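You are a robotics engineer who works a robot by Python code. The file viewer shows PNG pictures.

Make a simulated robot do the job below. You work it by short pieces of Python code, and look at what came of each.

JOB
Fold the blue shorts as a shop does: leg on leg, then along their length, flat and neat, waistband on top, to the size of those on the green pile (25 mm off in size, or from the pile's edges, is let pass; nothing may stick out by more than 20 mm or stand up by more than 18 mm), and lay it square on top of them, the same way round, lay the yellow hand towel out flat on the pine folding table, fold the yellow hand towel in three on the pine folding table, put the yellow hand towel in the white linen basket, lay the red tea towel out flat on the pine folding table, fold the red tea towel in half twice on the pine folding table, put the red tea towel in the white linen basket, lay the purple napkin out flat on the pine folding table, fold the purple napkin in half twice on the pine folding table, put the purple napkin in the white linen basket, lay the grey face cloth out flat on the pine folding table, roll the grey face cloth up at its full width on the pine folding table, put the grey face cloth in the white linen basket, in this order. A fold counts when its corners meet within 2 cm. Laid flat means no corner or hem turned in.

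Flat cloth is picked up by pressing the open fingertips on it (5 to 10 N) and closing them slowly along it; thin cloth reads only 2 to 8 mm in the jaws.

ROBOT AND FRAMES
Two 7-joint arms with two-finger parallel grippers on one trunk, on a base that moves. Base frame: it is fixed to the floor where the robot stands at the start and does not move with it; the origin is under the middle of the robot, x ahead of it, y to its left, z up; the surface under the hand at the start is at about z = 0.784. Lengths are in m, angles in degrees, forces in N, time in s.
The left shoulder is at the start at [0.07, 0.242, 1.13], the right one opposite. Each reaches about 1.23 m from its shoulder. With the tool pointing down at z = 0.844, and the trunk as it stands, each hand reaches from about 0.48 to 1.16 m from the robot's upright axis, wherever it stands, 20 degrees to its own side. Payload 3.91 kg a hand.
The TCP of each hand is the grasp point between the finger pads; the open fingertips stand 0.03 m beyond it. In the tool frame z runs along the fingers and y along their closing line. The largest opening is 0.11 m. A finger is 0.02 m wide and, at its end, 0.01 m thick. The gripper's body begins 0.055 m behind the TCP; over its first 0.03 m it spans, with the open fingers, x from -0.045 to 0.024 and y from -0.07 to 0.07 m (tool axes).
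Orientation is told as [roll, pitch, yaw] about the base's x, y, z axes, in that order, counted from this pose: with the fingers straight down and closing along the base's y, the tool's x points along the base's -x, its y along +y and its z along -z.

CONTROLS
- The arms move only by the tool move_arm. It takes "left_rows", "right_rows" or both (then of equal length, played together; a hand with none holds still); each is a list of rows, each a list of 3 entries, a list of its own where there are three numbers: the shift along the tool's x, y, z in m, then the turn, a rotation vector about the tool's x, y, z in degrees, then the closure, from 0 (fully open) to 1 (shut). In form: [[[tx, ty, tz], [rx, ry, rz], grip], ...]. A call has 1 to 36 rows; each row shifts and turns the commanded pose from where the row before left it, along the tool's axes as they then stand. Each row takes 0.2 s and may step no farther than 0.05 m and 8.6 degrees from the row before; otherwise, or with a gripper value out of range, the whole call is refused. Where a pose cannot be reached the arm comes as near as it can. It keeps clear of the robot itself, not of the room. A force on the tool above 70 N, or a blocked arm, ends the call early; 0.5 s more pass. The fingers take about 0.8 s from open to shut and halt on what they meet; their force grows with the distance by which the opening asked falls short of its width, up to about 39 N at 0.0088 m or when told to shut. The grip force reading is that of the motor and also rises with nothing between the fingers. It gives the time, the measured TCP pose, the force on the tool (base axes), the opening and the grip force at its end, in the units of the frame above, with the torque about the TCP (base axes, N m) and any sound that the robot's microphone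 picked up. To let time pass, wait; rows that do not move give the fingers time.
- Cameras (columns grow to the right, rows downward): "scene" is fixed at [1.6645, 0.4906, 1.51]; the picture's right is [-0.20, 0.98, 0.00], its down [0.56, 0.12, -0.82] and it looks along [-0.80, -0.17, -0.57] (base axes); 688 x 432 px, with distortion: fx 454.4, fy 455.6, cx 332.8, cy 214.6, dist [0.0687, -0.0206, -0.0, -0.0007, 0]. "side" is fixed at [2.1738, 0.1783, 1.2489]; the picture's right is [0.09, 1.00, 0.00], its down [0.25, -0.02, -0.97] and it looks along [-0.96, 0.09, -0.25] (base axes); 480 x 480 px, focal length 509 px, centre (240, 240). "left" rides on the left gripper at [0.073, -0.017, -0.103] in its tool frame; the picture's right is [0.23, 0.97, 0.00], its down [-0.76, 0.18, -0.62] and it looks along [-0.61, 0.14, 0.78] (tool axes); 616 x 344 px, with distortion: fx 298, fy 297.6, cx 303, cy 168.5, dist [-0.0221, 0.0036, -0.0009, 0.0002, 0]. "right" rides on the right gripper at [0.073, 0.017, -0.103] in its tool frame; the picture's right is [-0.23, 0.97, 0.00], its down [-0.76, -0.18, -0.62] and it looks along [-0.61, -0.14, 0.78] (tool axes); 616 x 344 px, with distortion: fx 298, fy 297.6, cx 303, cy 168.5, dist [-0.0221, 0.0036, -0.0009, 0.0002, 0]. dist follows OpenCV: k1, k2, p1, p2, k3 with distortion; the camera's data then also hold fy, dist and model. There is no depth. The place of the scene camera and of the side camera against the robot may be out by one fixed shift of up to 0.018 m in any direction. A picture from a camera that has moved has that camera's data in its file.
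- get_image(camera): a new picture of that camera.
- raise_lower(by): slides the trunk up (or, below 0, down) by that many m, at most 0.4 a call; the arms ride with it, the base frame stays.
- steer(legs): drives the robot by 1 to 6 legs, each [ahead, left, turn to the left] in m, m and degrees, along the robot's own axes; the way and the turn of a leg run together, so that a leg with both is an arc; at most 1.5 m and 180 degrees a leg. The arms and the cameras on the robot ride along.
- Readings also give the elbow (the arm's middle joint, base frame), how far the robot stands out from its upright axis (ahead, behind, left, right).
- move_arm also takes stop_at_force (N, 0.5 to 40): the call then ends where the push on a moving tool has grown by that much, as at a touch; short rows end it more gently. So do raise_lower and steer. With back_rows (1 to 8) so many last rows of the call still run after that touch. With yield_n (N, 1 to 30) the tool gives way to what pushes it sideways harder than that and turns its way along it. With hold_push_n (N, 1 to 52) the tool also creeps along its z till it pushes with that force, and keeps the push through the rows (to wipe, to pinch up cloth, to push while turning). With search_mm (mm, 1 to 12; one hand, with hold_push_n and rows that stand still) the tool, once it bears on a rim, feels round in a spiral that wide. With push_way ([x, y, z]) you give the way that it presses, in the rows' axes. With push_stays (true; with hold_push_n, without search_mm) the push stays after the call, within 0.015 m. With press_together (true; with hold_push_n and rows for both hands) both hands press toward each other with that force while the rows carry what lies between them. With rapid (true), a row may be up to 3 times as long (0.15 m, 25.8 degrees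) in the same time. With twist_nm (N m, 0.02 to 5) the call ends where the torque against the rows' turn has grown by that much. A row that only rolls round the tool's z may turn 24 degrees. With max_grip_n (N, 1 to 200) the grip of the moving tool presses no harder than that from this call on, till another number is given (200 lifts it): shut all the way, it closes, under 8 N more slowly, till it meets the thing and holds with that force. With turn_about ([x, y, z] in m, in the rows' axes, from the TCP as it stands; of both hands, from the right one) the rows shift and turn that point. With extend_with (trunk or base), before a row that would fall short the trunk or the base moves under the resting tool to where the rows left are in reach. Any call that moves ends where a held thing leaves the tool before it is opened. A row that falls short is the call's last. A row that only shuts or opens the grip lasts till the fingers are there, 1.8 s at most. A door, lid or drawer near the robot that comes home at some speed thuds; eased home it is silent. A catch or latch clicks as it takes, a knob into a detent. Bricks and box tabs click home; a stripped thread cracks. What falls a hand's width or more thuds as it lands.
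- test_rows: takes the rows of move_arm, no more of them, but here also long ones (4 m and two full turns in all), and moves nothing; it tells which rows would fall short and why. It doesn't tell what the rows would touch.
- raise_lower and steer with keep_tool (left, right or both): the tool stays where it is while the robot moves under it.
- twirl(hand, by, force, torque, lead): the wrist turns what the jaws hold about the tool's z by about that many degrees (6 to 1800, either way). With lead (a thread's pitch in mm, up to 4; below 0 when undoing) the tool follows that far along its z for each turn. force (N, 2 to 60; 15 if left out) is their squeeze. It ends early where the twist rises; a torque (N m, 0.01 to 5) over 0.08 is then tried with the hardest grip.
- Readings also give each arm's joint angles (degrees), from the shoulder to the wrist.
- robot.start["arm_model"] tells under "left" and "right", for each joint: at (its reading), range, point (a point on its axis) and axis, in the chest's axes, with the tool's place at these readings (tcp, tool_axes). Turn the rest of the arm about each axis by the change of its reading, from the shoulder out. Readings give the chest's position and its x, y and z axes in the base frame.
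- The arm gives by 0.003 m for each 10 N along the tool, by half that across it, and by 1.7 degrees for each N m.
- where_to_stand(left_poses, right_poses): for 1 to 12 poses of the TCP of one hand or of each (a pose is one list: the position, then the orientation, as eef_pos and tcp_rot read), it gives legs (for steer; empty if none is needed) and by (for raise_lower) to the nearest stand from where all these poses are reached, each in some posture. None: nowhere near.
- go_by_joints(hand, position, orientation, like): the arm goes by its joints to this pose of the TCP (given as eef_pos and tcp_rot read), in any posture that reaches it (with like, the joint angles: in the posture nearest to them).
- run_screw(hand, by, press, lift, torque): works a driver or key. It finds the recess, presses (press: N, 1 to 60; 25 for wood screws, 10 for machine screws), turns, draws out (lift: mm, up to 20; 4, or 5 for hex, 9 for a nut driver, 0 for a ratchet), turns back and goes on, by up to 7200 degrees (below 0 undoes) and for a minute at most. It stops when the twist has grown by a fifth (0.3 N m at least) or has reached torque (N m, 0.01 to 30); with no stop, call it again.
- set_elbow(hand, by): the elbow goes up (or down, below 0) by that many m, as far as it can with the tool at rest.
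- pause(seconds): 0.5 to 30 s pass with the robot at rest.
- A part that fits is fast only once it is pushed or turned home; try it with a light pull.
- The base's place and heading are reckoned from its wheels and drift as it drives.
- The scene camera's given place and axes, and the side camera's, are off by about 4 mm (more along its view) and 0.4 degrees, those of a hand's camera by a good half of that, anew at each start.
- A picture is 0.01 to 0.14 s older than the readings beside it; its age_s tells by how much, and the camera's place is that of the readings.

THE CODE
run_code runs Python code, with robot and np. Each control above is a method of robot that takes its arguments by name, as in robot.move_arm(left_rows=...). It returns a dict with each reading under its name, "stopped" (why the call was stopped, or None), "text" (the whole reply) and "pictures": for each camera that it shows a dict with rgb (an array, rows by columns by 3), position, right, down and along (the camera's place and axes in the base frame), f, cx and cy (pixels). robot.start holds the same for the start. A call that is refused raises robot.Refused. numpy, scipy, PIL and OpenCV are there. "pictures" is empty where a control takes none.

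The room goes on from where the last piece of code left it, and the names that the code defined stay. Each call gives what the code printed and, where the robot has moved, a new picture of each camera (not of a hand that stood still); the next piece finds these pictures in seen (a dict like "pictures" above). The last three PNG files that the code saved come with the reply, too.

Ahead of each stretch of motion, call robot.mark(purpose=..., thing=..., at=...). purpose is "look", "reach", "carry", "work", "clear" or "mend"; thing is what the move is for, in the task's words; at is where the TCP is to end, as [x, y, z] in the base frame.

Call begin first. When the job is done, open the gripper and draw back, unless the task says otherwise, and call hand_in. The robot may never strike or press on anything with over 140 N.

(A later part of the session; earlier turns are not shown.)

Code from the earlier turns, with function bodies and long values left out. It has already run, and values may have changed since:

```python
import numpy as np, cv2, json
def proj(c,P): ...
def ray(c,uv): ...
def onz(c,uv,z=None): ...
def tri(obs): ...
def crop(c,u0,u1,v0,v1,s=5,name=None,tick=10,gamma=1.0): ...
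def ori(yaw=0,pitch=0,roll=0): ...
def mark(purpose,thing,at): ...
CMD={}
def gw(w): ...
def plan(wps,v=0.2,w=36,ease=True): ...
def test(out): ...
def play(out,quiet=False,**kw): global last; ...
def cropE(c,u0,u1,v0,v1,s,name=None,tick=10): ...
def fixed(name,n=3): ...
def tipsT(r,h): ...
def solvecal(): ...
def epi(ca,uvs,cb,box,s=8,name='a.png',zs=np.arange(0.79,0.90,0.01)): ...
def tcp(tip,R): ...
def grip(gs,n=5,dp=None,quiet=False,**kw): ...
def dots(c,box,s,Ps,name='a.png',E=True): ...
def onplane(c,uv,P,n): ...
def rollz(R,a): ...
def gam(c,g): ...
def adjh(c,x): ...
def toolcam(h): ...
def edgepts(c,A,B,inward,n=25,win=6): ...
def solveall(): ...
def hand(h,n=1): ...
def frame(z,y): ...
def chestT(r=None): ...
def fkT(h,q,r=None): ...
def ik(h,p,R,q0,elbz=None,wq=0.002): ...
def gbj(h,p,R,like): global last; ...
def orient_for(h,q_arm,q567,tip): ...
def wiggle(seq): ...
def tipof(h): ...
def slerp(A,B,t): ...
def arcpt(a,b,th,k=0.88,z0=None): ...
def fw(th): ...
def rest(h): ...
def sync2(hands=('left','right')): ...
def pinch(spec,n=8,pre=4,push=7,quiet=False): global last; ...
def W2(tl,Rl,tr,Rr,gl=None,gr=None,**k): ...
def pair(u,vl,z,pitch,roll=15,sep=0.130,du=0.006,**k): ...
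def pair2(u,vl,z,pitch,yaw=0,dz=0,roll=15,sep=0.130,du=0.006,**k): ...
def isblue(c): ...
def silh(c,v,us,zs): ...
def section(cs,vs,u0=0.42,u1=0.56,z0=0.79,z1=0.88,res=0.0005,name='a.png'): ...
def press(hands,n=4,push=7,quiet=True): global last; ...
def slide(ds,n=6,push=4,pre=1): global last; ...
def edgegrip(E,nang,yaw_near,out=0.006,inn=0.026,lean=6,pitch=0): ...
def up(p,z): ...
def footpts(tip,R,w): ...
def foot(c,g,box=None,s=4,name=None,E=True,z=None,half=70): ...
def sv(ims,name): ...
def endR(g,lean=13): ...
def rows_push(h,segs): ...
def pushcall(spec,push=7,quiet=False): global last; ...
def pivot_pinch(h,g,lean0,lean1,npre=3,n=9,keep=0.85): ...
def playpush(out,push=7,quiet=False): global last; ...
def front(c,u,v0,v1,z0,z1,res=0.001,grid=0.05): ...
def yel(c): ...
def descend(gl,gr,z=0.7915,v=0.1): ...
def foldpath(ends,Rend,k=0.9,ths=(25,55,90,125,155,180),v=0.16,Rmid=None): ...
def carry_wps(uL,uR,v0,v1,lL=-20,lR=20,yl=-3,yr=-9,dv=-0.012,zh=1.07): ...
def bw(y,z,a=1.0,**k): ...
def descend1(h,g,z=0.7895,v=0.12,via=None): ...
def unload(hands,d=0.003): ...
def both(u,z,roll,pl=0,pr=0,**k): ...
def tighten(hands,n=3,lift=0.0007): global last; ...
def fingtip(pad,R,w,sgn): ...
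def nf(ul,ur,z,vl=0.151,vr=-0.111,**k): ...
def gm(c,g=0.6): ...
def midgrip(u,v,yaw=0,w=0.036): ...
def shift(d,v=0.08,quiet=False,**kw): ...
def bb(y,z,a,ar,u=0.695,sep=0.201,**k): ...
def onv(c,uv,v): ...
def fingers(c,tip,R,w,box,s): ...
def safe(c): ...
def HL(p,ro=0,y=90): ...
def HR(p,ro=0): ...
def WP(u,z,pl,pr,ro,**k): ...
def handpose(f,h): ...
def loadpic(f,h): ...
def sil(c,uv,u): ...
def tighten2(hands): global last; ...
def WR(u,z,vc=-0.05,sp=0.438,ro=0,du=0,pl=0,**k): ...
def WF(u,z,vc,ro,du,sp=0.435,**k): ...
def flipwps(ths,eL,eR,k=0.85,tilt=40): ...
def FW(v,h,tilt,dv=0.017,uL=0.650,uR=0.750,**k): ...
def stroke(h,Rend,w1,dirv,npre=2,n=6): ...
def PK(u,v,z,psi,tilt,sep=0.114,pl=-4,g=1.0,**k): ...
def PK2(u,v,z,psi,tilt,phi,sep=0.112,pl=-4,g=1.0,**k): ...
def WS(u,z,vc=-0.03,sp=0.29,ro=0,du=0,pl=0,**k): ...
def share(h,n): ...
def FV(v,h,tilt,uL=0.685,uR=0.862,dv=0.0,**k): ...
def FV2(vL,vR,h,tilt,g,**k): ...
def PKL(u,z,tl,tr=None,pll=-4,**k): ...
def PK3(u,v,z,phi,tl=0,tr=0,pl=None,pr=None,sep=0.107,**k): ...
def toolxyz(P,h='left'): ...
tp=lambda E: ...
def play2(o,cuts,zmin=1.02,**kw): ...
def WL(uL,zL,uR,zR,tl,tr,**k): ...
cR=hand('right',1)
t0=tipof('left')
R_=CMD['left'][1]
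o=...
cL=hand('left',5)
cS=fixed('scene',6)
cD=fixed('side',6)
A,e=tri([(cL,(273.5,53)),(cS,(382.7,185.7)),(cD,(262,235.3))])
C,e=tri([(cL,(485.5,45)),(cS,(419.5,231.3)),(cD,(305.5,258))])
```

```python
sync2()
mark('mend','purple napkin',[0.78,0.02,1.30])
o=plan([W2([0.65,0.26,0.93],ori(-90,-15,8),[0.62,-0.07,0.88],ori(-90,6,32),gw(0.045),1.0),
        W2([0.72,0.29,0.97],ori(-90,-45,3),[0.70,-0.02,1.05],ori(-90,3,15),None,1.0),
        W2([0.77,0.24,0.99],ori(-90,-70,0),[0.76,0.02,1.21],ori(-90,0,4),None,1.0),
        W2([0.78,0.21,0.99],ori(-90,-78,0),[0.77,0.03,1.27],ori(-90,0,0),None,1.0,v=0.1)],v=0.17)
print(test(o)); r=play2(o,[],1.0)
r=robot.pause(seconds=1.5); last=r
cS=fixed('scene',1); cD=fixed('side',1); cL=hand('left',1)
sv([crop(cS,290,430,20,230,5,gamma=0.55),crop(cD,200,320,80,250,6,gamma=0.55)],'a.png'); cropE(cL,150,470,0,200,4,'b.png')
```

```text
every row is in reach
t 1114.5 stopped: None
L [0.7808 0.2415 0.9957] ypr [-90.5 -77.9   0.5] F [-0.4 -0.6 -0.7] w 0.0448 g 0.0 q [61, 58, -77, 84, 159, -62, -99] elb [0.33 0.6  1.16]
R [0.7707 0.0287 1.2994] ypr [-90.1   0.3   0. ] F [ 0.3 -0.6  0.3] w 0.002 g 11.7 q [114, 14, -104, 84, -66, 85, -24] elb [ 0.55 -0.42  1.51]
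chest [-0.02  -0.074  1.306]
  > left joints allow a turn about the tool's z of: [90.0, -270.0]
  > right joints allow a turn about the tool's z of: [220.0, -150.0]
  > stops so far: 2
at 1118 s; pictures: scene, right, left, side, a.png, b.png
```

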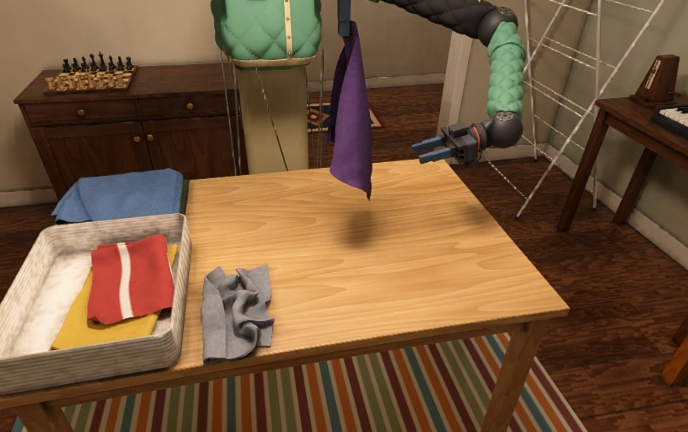

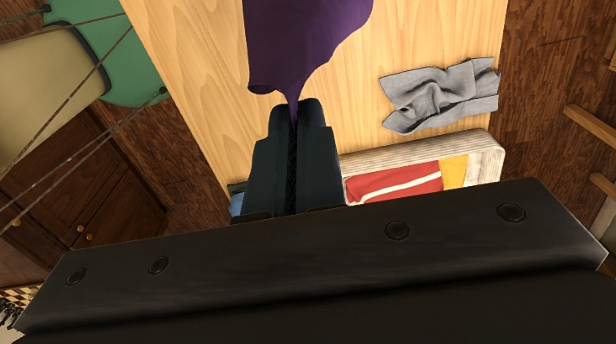

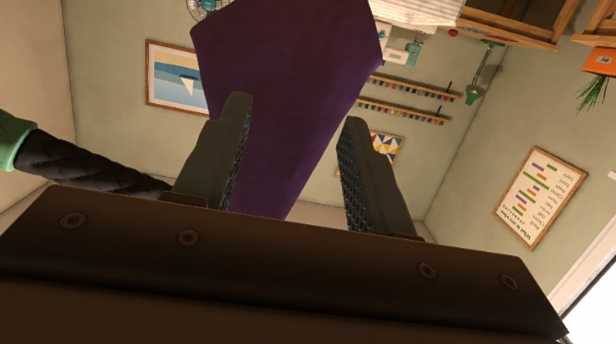

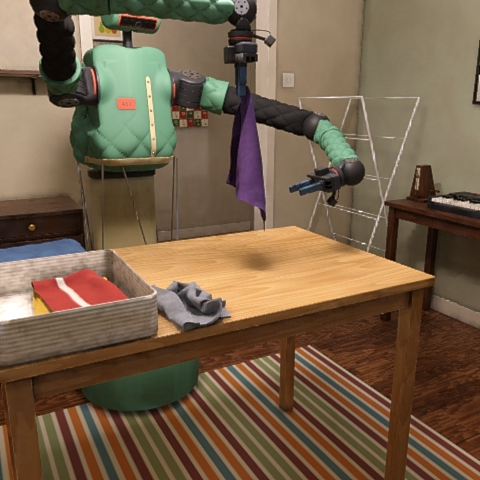

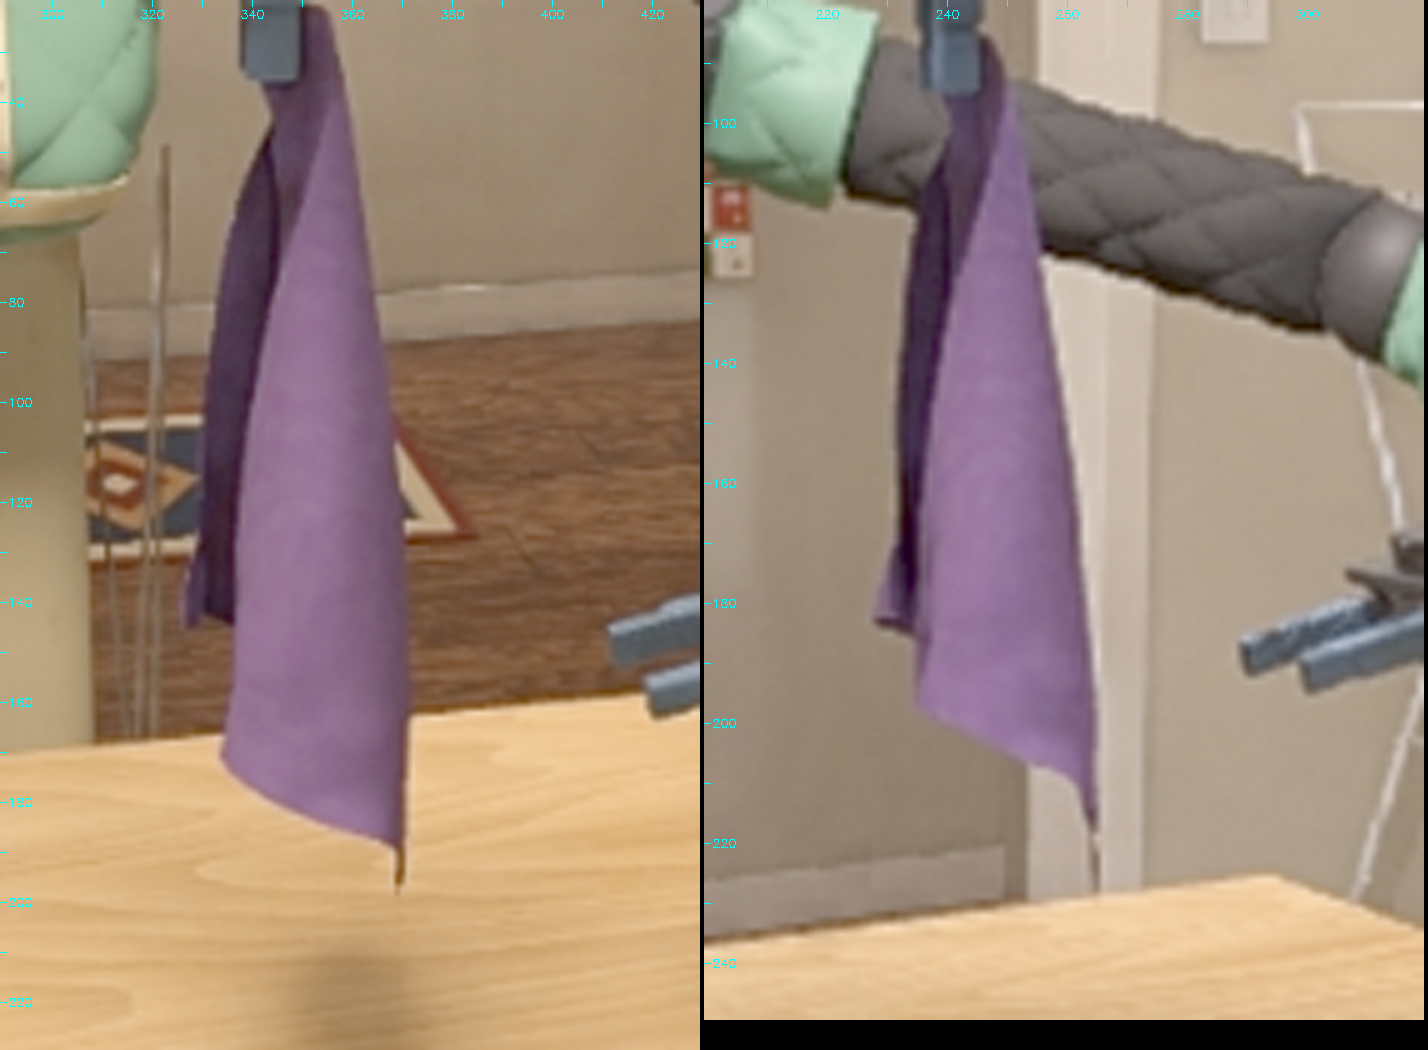

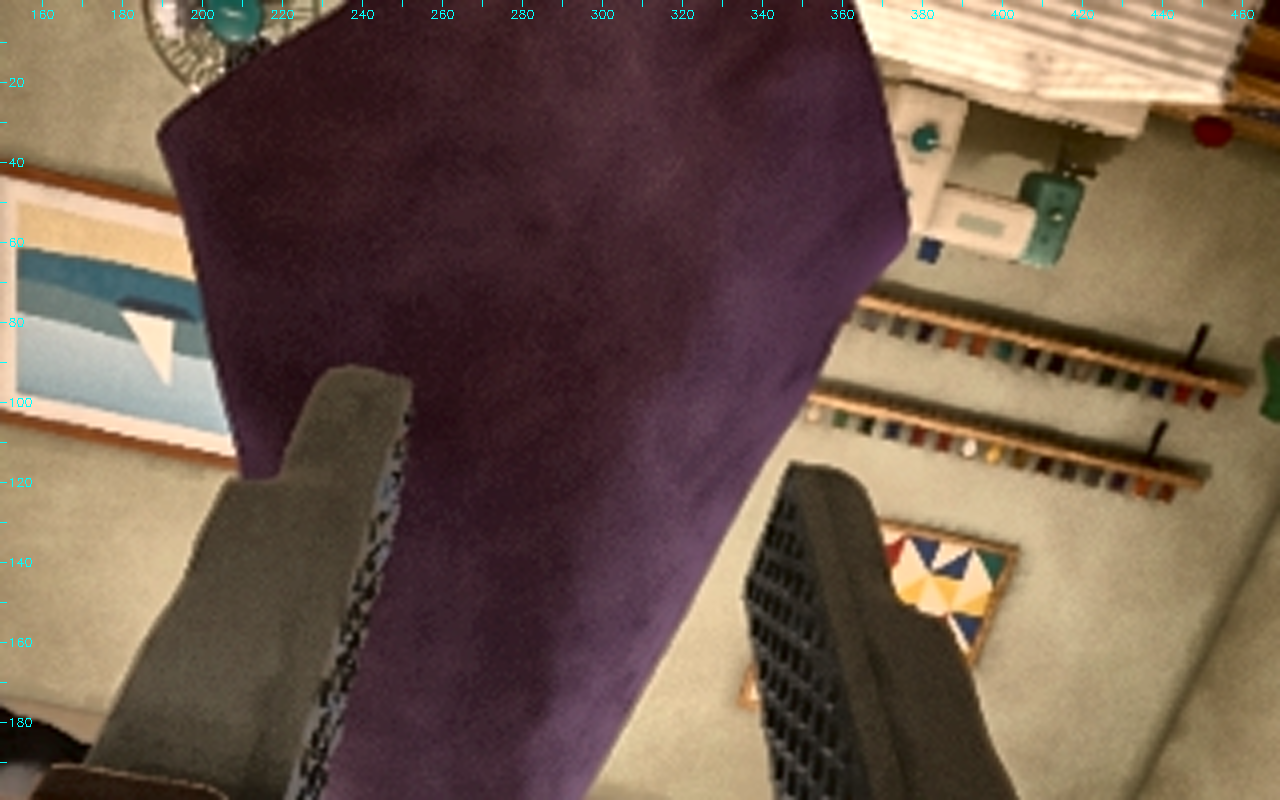

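```python
cS=fixed('scene',5); cD=fixed('side',5); cL=hand('left',3); cR=hand('right',4); sync2()
cropE(cR,225,395,0,130,8,'a.png')
sv([cropE(cS,315,350,100,180,12),cropE(cD,218,248,150,210,16)],'b.png')
for a,b in [((327,145),(228.3,183)),((369.5,199),(265,229)),((333.5,171),(235,197))]:
    P,e=tri([(cS,a),(cD,b)]); print(a,P.round(3),e, np.linalg.norm(P-tipof('right')).round(3),proj(cR,P).round(0),proj(cL,P).round(0))
```

```text
(327, 145) [ 0.76  -0.002  1.023] [[-0.3, -0.3], [0.3, 0.2]] 0.248 [297.  44.] [270.  88.]
(369.5, 199) [0.799 0.098 0.885] [[-0.0, 0.0], [-0.0, 0.0]] 0.392 [309. -66.] [351. -63.]
(333.5, 171) [ 0.811 -0.001  0.987] [[-2.4, -2.1], [2.1, 1.5]] 0.287 [336.  25.] [319.  67.]
at 1122 s; pictures: a.png, b.png
```

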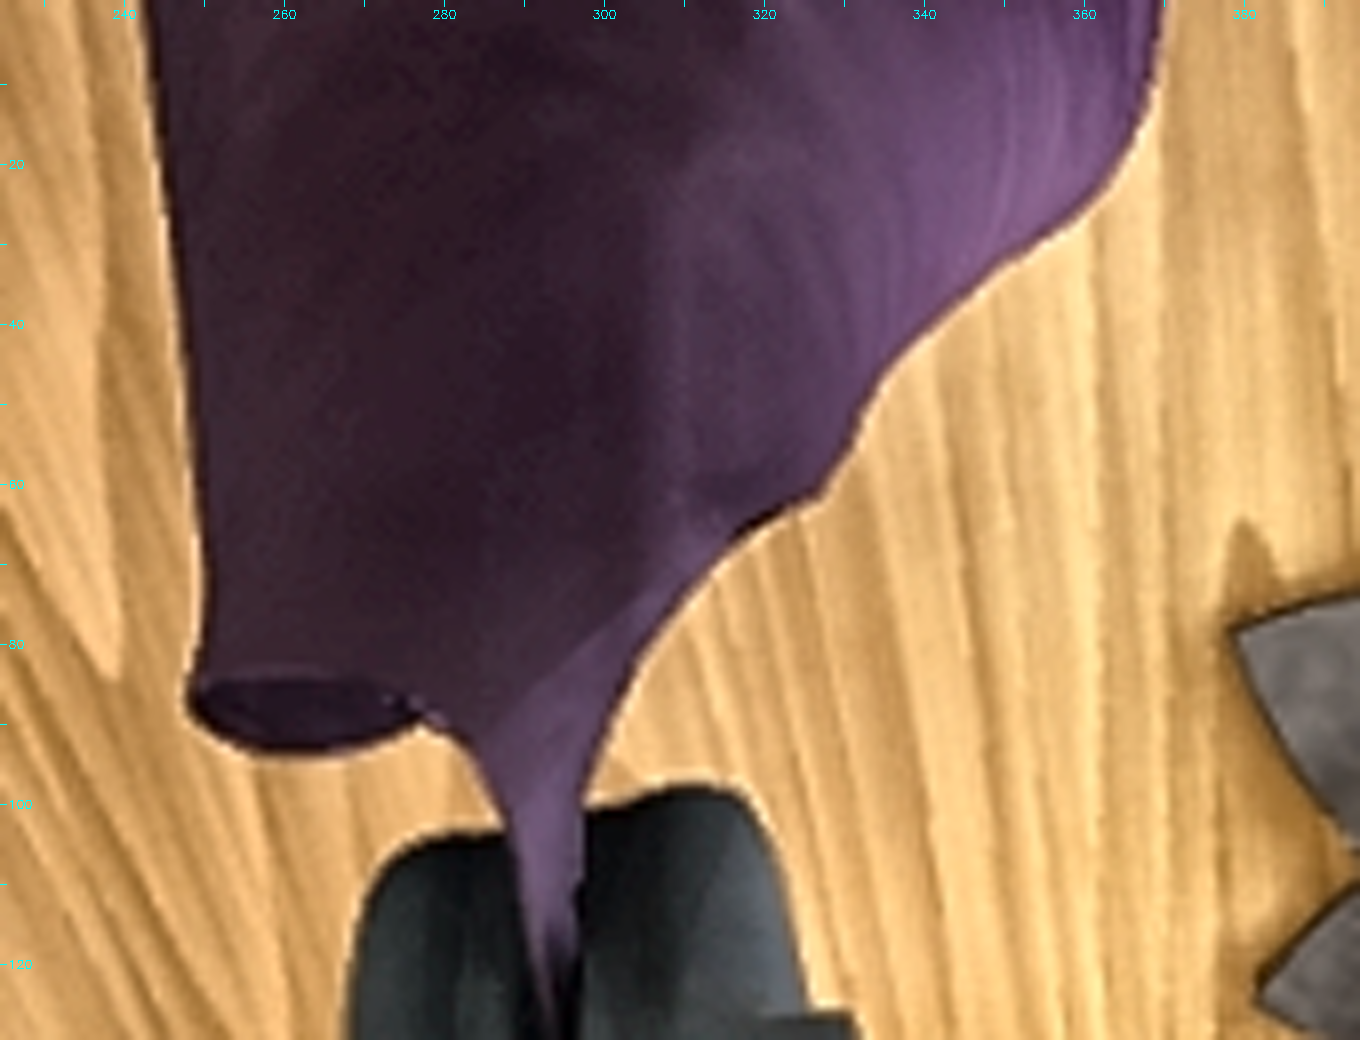

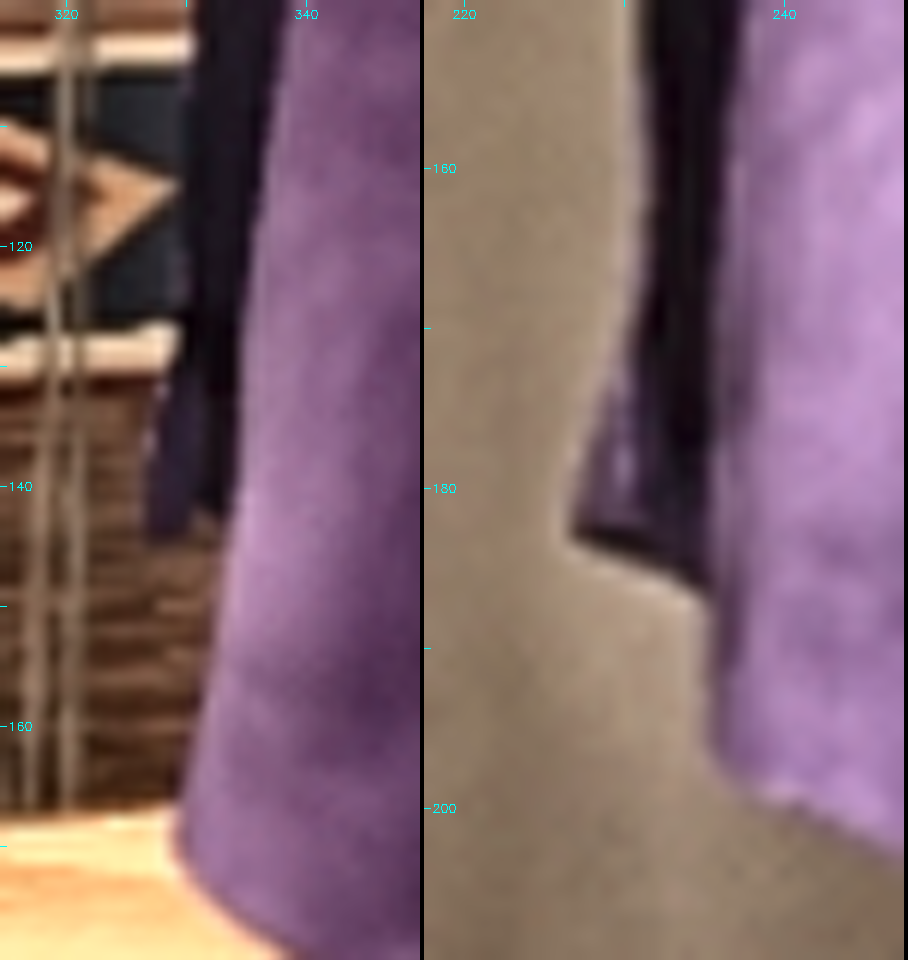

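```python
sync2()
mark('work','purple napkin',[0.77,0.05,1.29])
o=plan([{'right':(tcp([0.77,0.04,1.265],ori(-170,0,0)),ori(-170,0,0),1.0)},{'right':(tcp([0.77,0.05,1.26],ori(-250,0,0)),ori(-250,0,0),1.0)}],w=42)
print(test(o)); r=play2(o,[],1.0)
r=robot.pause(seconds=1.5); last=r
cS=fixed('scene',1); cD=fixed('side',1); cL=hand('left',1)
sv([crop(cS,290,430,20,230,5,gamma=0.55),crop(cD,200,320,80,250,6,gamma=0.55)],'a.png'); cropE(cL,150,470,0,200,4,'b.png')
```

```text
every row is in reach
t 1126.3 stopped: None
L [0.7809 0.2414 0.9959] ypr [-90.5 -77.9   0.5] F [ 0.1  0.1 -0.6] w 0.0448 g 0.0 q [61, 58, -77, 84, 159, -62, -99] elb [0.34 0.6  1.16]
R [0.7694 0.0493 1.291 ] ypr [ 1.102e+02  0.000e+00 -1.000e-01] F [-0.1  0.7  0.1] w 0.002 g 11.9 q [129, 5, -127, 83, -44, 69, 126] elb [ 0.49 -0.34  1.63]
chest [-0.022 -0.073  1.307]
  > right joints allow a turn about the tool's z of: [60.0, -310.0]
  > stops so far: 2
at 1130 s; pictures: scene, right, side, a.png, b.png
```

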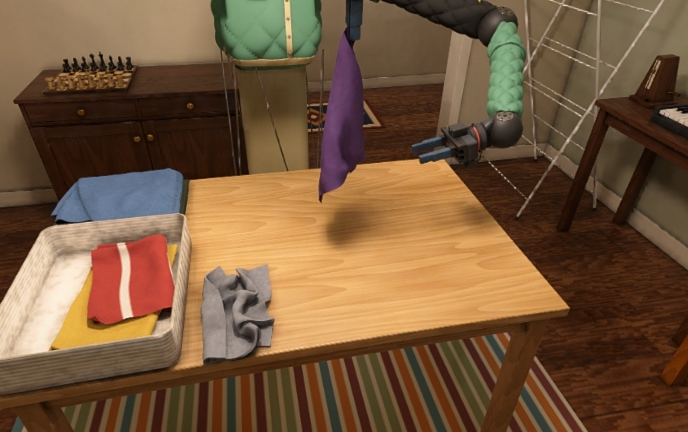

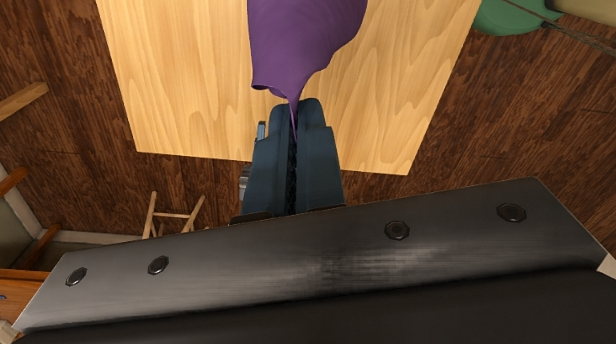

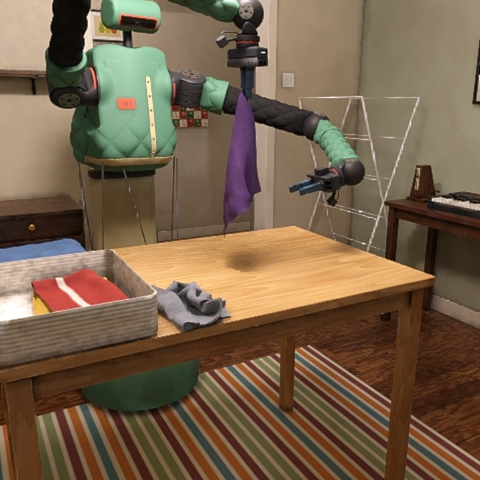

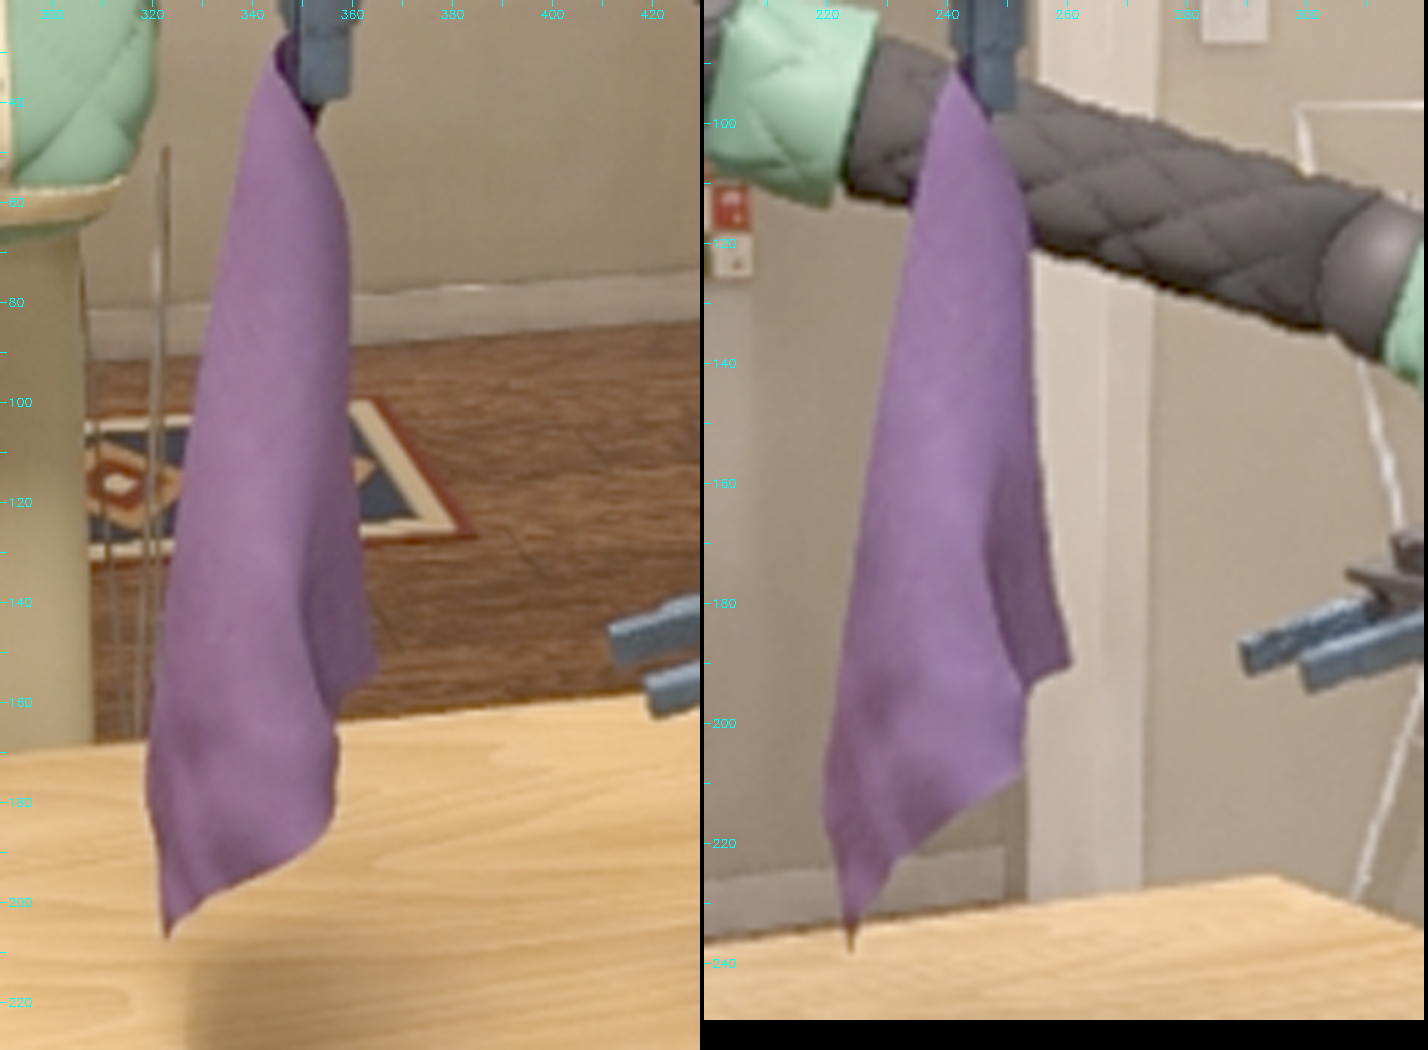

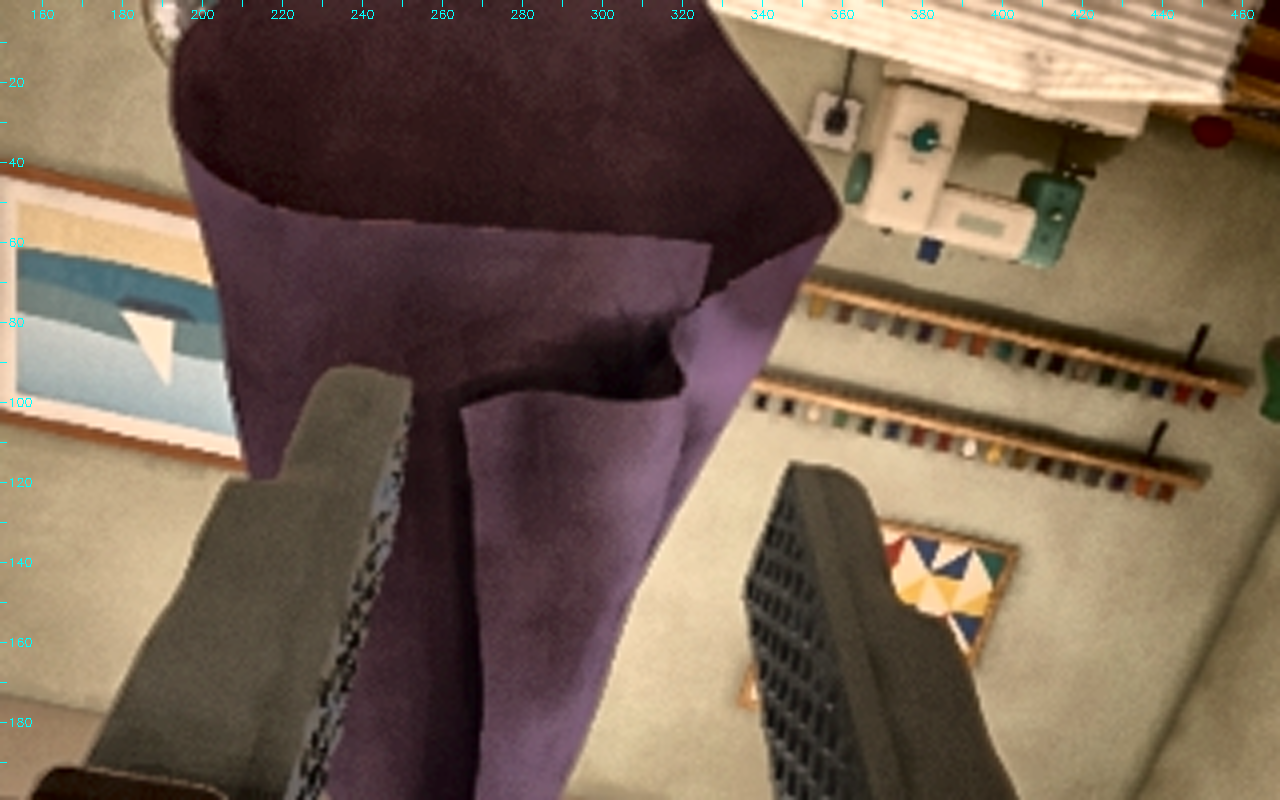

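```python
cS=fixed('scene',5); cD=fixed('side',5); cL=hand('left',4); cR=hand('right',4); sync2()
K,e=tri([(cL,(320.5,96)),(cS,(365.5,154.5)),(cD,(260.7,190))]); print('kink',K.round(4),e,proj(cR,K).round(0))
for nm,px in [('A',(265,101)),('D',(327,60)),('inner',(262,56)),('hem',(269,150)),('mid',(285,97))]:
    print(nm)
    for v in (0.05,0.065,0.08,0.095,0.11):
        d=ray(cL,[px])[0]; P=cL['position']+d*(v-cL['position'][1])/d[1]
        print('  ',P.round(3),np.linalg.norm(P-tipof('right')).round(3),proj(cR,P).round(0),proj(cS,P).round(0),proj(cD,P).round(0))
sv([crop(cR,230,330,40,120,8,gamma=0.55),crop(cL,245,345,45,135,8,gamma=0.55)],'a.png')
sv([cropE(cS,340,375,125,185,14),cropE(cD,240,268,165,210,18)],'b.png')
```

```text
kink [0.8055 0.08   1.0061] [[-4.1, 3.4], [-0.5, 2.8], [0.5, -0.7]] [268.  35.]
A
   [0.758 0.05  1.026] 0.235 [310.  17.] [348. 142.] [244. 181.]
   [0.759 0.065 1.022] 0.239 [307.  30.] [354. 143.] [249. 182.]
   [0.759 0.08  1.018] 0.244 [305.  43.] [361. 144.] [254. 183.]
   [0.76  0.095 1.014] 0.25 [303.  54.] [367. 145.] [258. 184.]
   [0.76 0.11 1.01] 0.257 [302.  65.] [373. 146.] [262. 185.]
D
   [0.811 0.05  0.973] 0.29 [268.   2.] [352. 172.] [253. 202.]
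   [0.808 0.065 0.972] 0.291 [269.  15.] [358. 172.] [257. 202.]
   [0.806 0.08  0.97 ] 0.293 [270.  28.] [364. 171.] [261. 202.]
   [0.804 0.095 0.969] 0.296 [271.  39.] [370. 171.] [265. 202.]
   [0.802 0.11  0.967] 0.3 [272.  50.] [376. 170.] [269. 201.]
inner
   [0.748 0.05  0.983] 0.278 [317.  11.] [347. 156.] [243. 195.]
   [0.749 0.065 0.981] 0.28 [314.  23.] [353. 156.] [247. 195.]
   [0.75  0.08  0.979] 0.283 [312.  35.] [359. 157.] [252. 196.]
   [0.751 0.095 0.977] 0.287 [310.  46.] [365. 157.] [256. 196.]
   [0.752 0.11  0.976] 0.291 [307.  57.] [371. 157.] [261. 196.]
hem
   [0.772 0.05  1.079] 0.181 [297.  27.] [350. 123.] [247. 163.]
   [0.772 0.065 1.072] 0.188 [296.  41.] [356. 125.] [251. 165.]
   [0.771 0.08  1.066] 0.196 [295.  54.] [363. 127.] [256. 167.]
   [0.771 0.095 1.059] 0.206 [293.  66.] [369. 129.] [260. 169.]
   [0.771 0.11  1.053] 0.216 [292.  76.] [375. 131.] [264. 171.]
mid
   [0.778 0.05  1.017] 0.243 [293.  13.] [350. 149.] [247. 185.]
   [0.777 0.065 1.014] 0.247 [292.  27.] [356. 149.] [252. 186.]
   [0.776 0.08  1.01 ] 0.252 [291.  39.] [362. 150.] [256. 187.]
   [0.776 0.095 1.007] 0.257 [290.  51.] [368. 151.] [261. 187.]
   [0.775 0.11  1.003] 0.264 [290.  61.] [374. 152.] [265. 188.]
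at 1133 s; pictures: a.png, b.png
```

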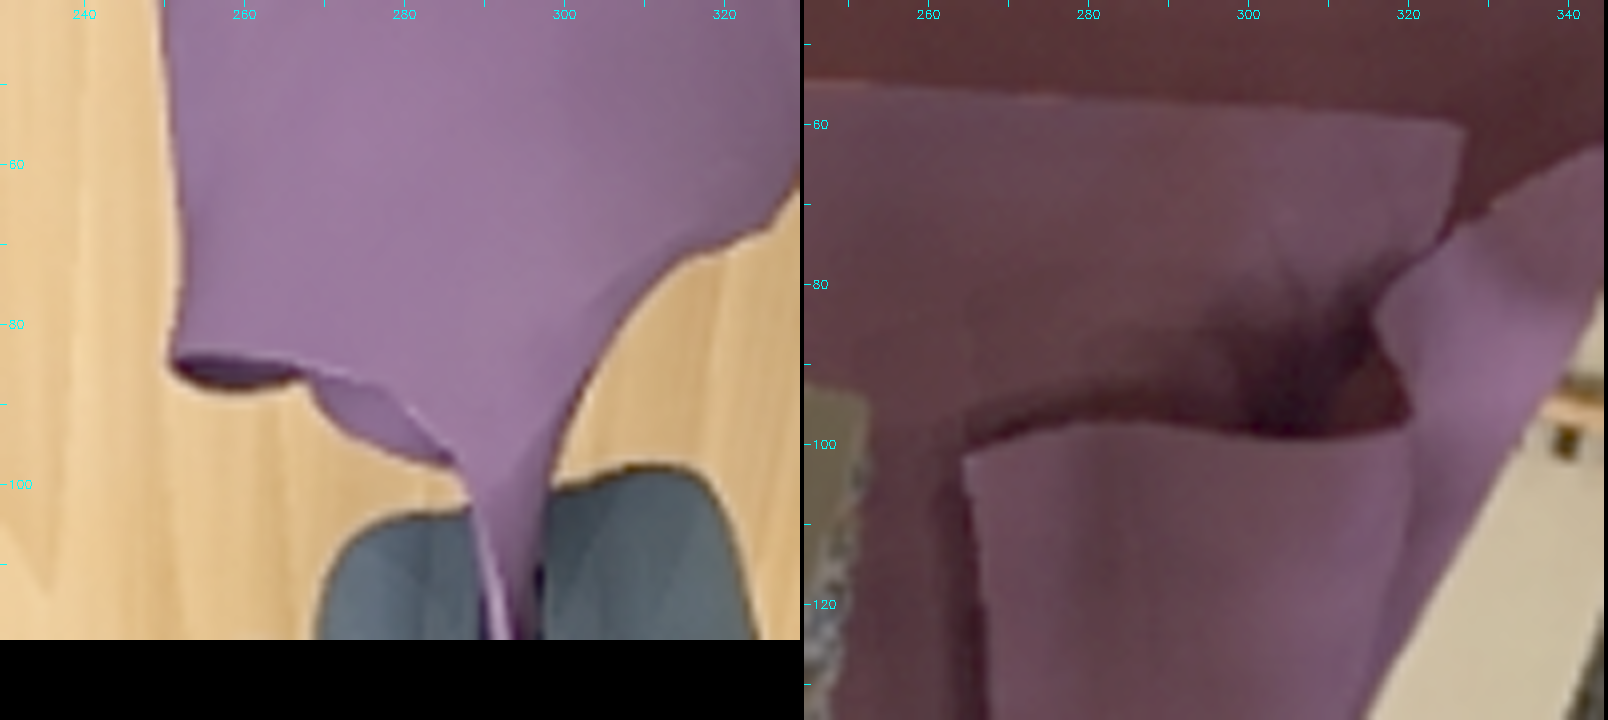

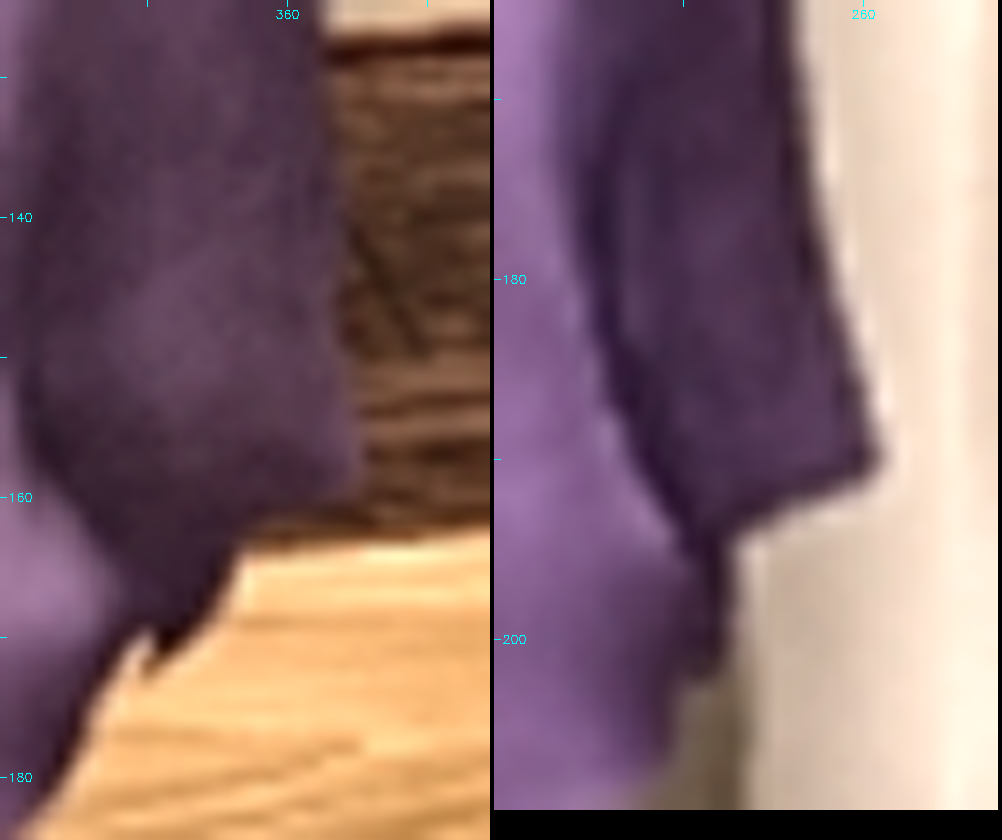

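```python
mark('work','purple napkin',[0.76,0.02,1.28])
Rr=ori(-255,-42,0)
o=plan([{'right':(tcp([0.755,0.045,1.255],Rr),Rr,1.0)}],w=25)
print(test(o)); r=play2(o,[],1.0)
r=robot.pause(seconds=1.0); last=r
cS=fixed('scene',1); cD=fixed('side',1); cL=hand('left',1)
sv([crop(cS,290,430,20,230,5,gamma=0.55),crop(cD,200,320,80,250,6,gamma=0.55)],'a.png'); cropE(cL,150,470,0,200,4,'b.png')
```

```text
every row is in reach
t 1135.7 stopped: None
L [0.7809 0.2414 0.996 ] ypr [-90.5 -77.9   0.5] F [-0.1  0.6  0.3] w 0.0448 g 0.0 q [61, 58, -77, 84, 159, -62, -99] elb [0.34 0.61 1.16]
R [0.7625 0.0244 1.2778] ypr [ 1.048e+02 -4.190e+01 -1.000e-01] F [ 0.1 -0.7  0.3] w 0.002 g 12.4 q [115, 24, -114, 91, -30, 52, 118] elb [ 0.52 -0.51  1.5 ]
chest [-0.022 -0.074  1.308]
  > right joints allow a turn about the tool's z of: [90.0, -310.0]
  > stops so far: 2
  ! off right [ 0.0023 -0.0012  0.0005] 0.3
at 1138 s; pictures: scene, right, side, a.png, b.png
```

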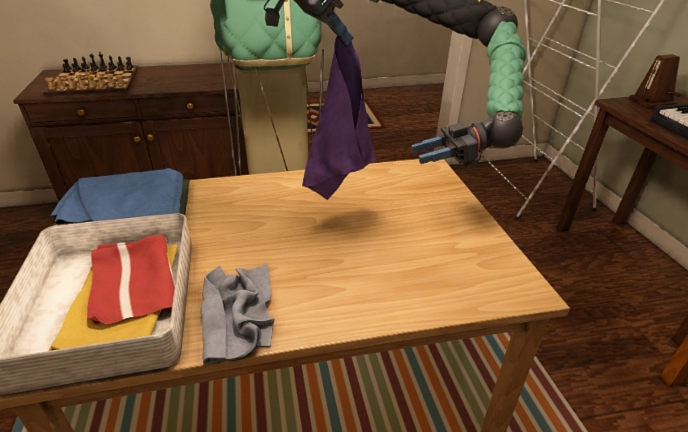

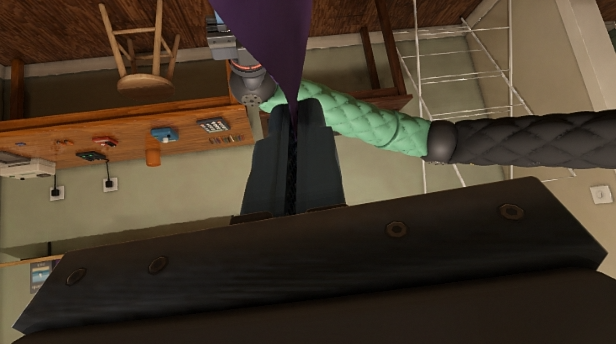

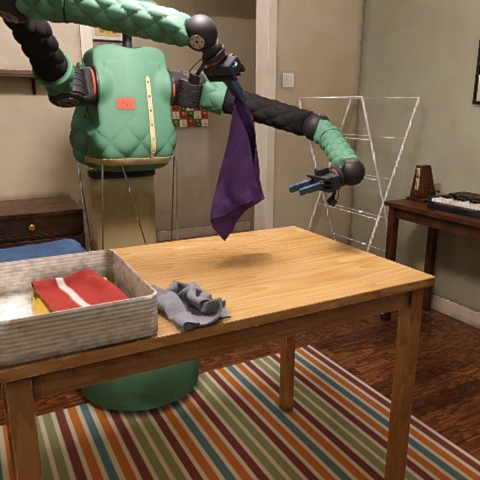

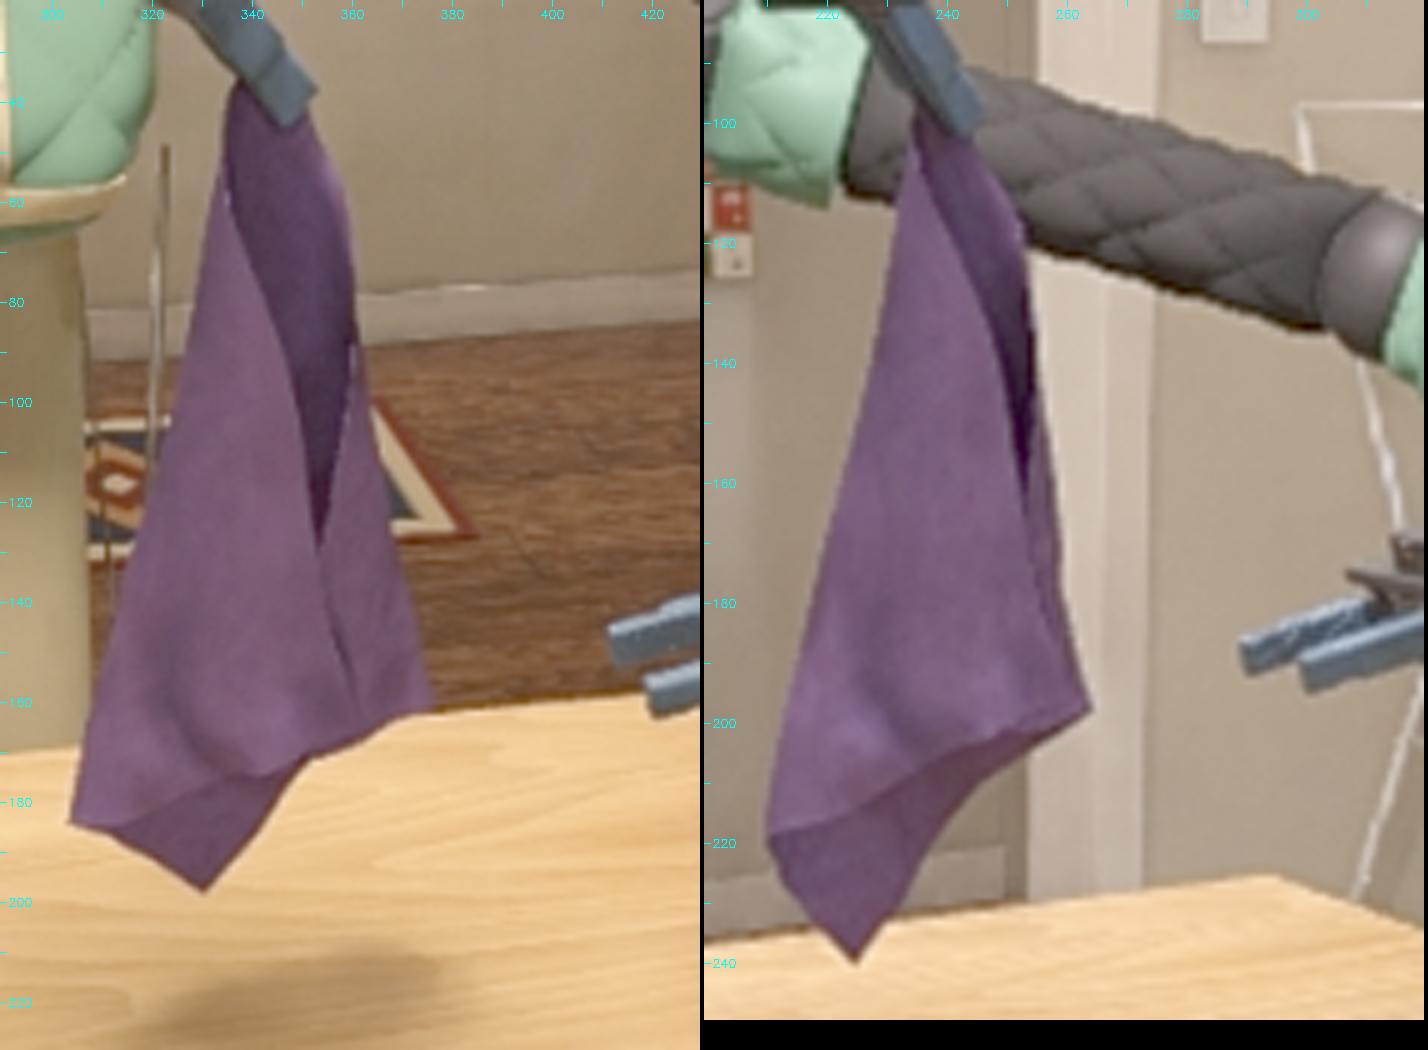

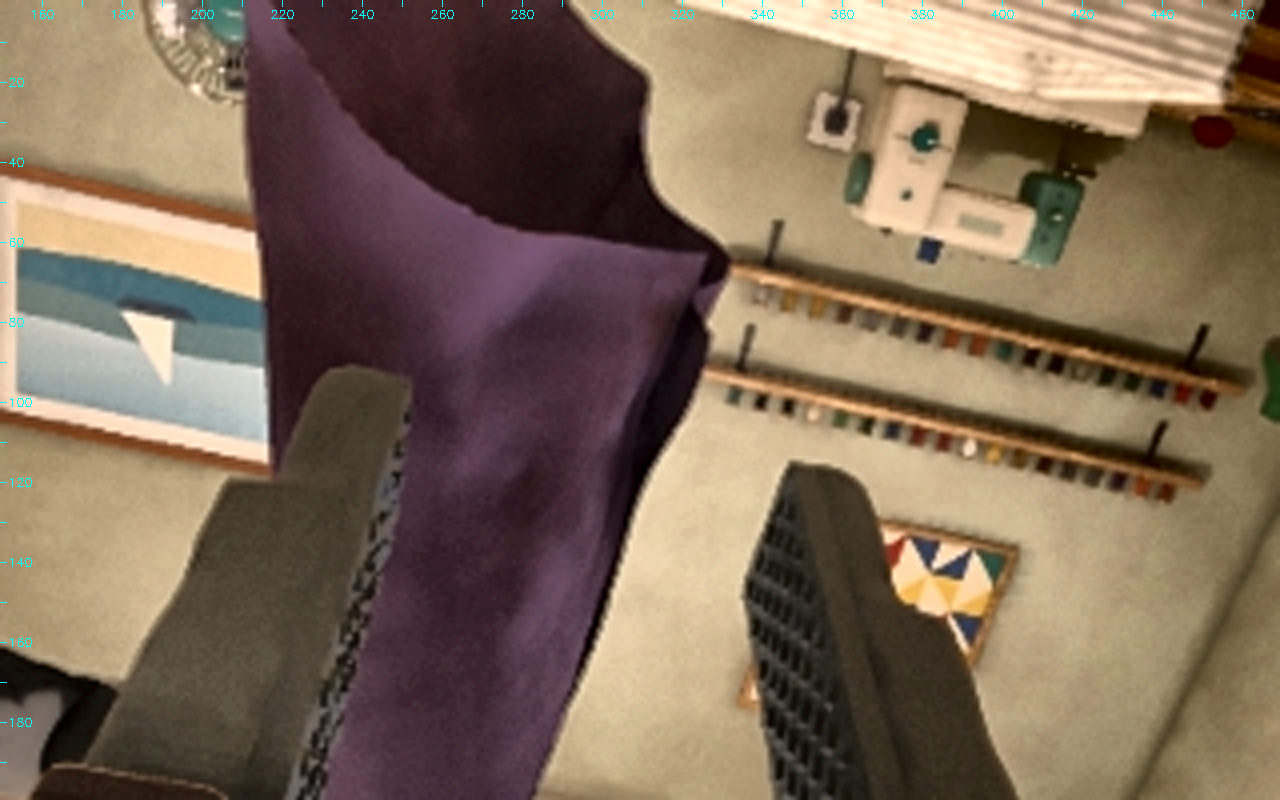

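```python
cS=fixed('scene',8); cD=fixed('side',8); cL=hand('left',6); sync2()
sv([cropE(cS,325,385,110,185,12),cropE(cD,232,272,160,215,16)],'b.png')
crop(cL,285,345,40,135,11,'a.png',gamma=0.45)
for nm,px in [('A',(323,75)),('A2',(327,85)),('D',(325,63)),('hem',(309,118)),('kink',(331,66))]:
    print(nm)
    for v in (0.02,0.035,0.05,0.065,0.08):
        d=ray(cL,[px])[0]; P=cL['position']+d*(v-cL['position'][1])/d[1]
        print('  ',P.round(3),np.linalg.norm(P-tipof('right')).round(3),proj(cS,P).round(0),proj(cD,P).round(0))
```

```text
A
   [0.815 0.02  0.992] 0.271 [340. 167.] [244. 196.]
   [0.812 0.035 0.99 ] 0.272 [346. 167.] [249. 197.]
   [0.81  0.05  0.987] 0.274 [353. 167.] [253. 197.]
   [0.808 0.065 0.985] 0.276 [359. 166.] [257. 197.]
   [0.806 0.08  0.983] 0.279 [365. 166.] [261. 197.]
A2
   [0.822 0.02  1.001] 0.264 [341. 165.] [245. 193.]
   [0.819 0.035 0.999] 0.265 [347. 165.] [250. 194.]
   [0.817 0.05  0.996] 0.267 [353. 165.] [254. 194.]
   [0.814 0.065 0.994] 0.269 [359. 164.] [258. 194.]
   [0.812 0.08  0.991] 0.273 [365. 164.] [262. 195.]
D
   [0.814 0.02  0.979] 0.283 [340. 172.] [244. 201.]
   [0.811 0.035 0.977] 0.284 [346. 171.] [248. 201.]
   [0.809 0.05  0.976] 0.285 [352. 171.] [253. 201.]
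   [0.807 0.065 0.974] 0.287 [358. 170.] [257. 201.]
   [0.805 0.08  0.973] 0.289 [364. 170.] [261. 201.]
hem
   [0.811 0.02  1.042] 0.221 [340. 146.] [244. 178.]
   [0.809 0.035 1.038] 0.224 [347. 147.] [248. 179.]
   [0.807 0.05  1.034] 0.228 [353. 148.] [252. 181.]
   [0.805 0.065 1.029] 0.233 [359. 149.] [257. 182.]
   [0.803 0.08  1.025] 0.238 [365. 149.] [261. 183.]
kink
   [0.821 0.02  0.981] 0.283 [341. 172.] [245. 201.]
   [0.818 0.035 0.979] 0.284 [347. 172.] [249. 201.]
   [0.816 0.05  0.977] 0.285 [353. 171.] [254. 201.]
   [0.813 0.065 0.976] 0.287 [359. 171.] [258. 201.]
   [0.811 0.08  0.974] 0.289 [365. 171.] [262. 201.]
at 1138 s; pictures: b.png, a.png
```

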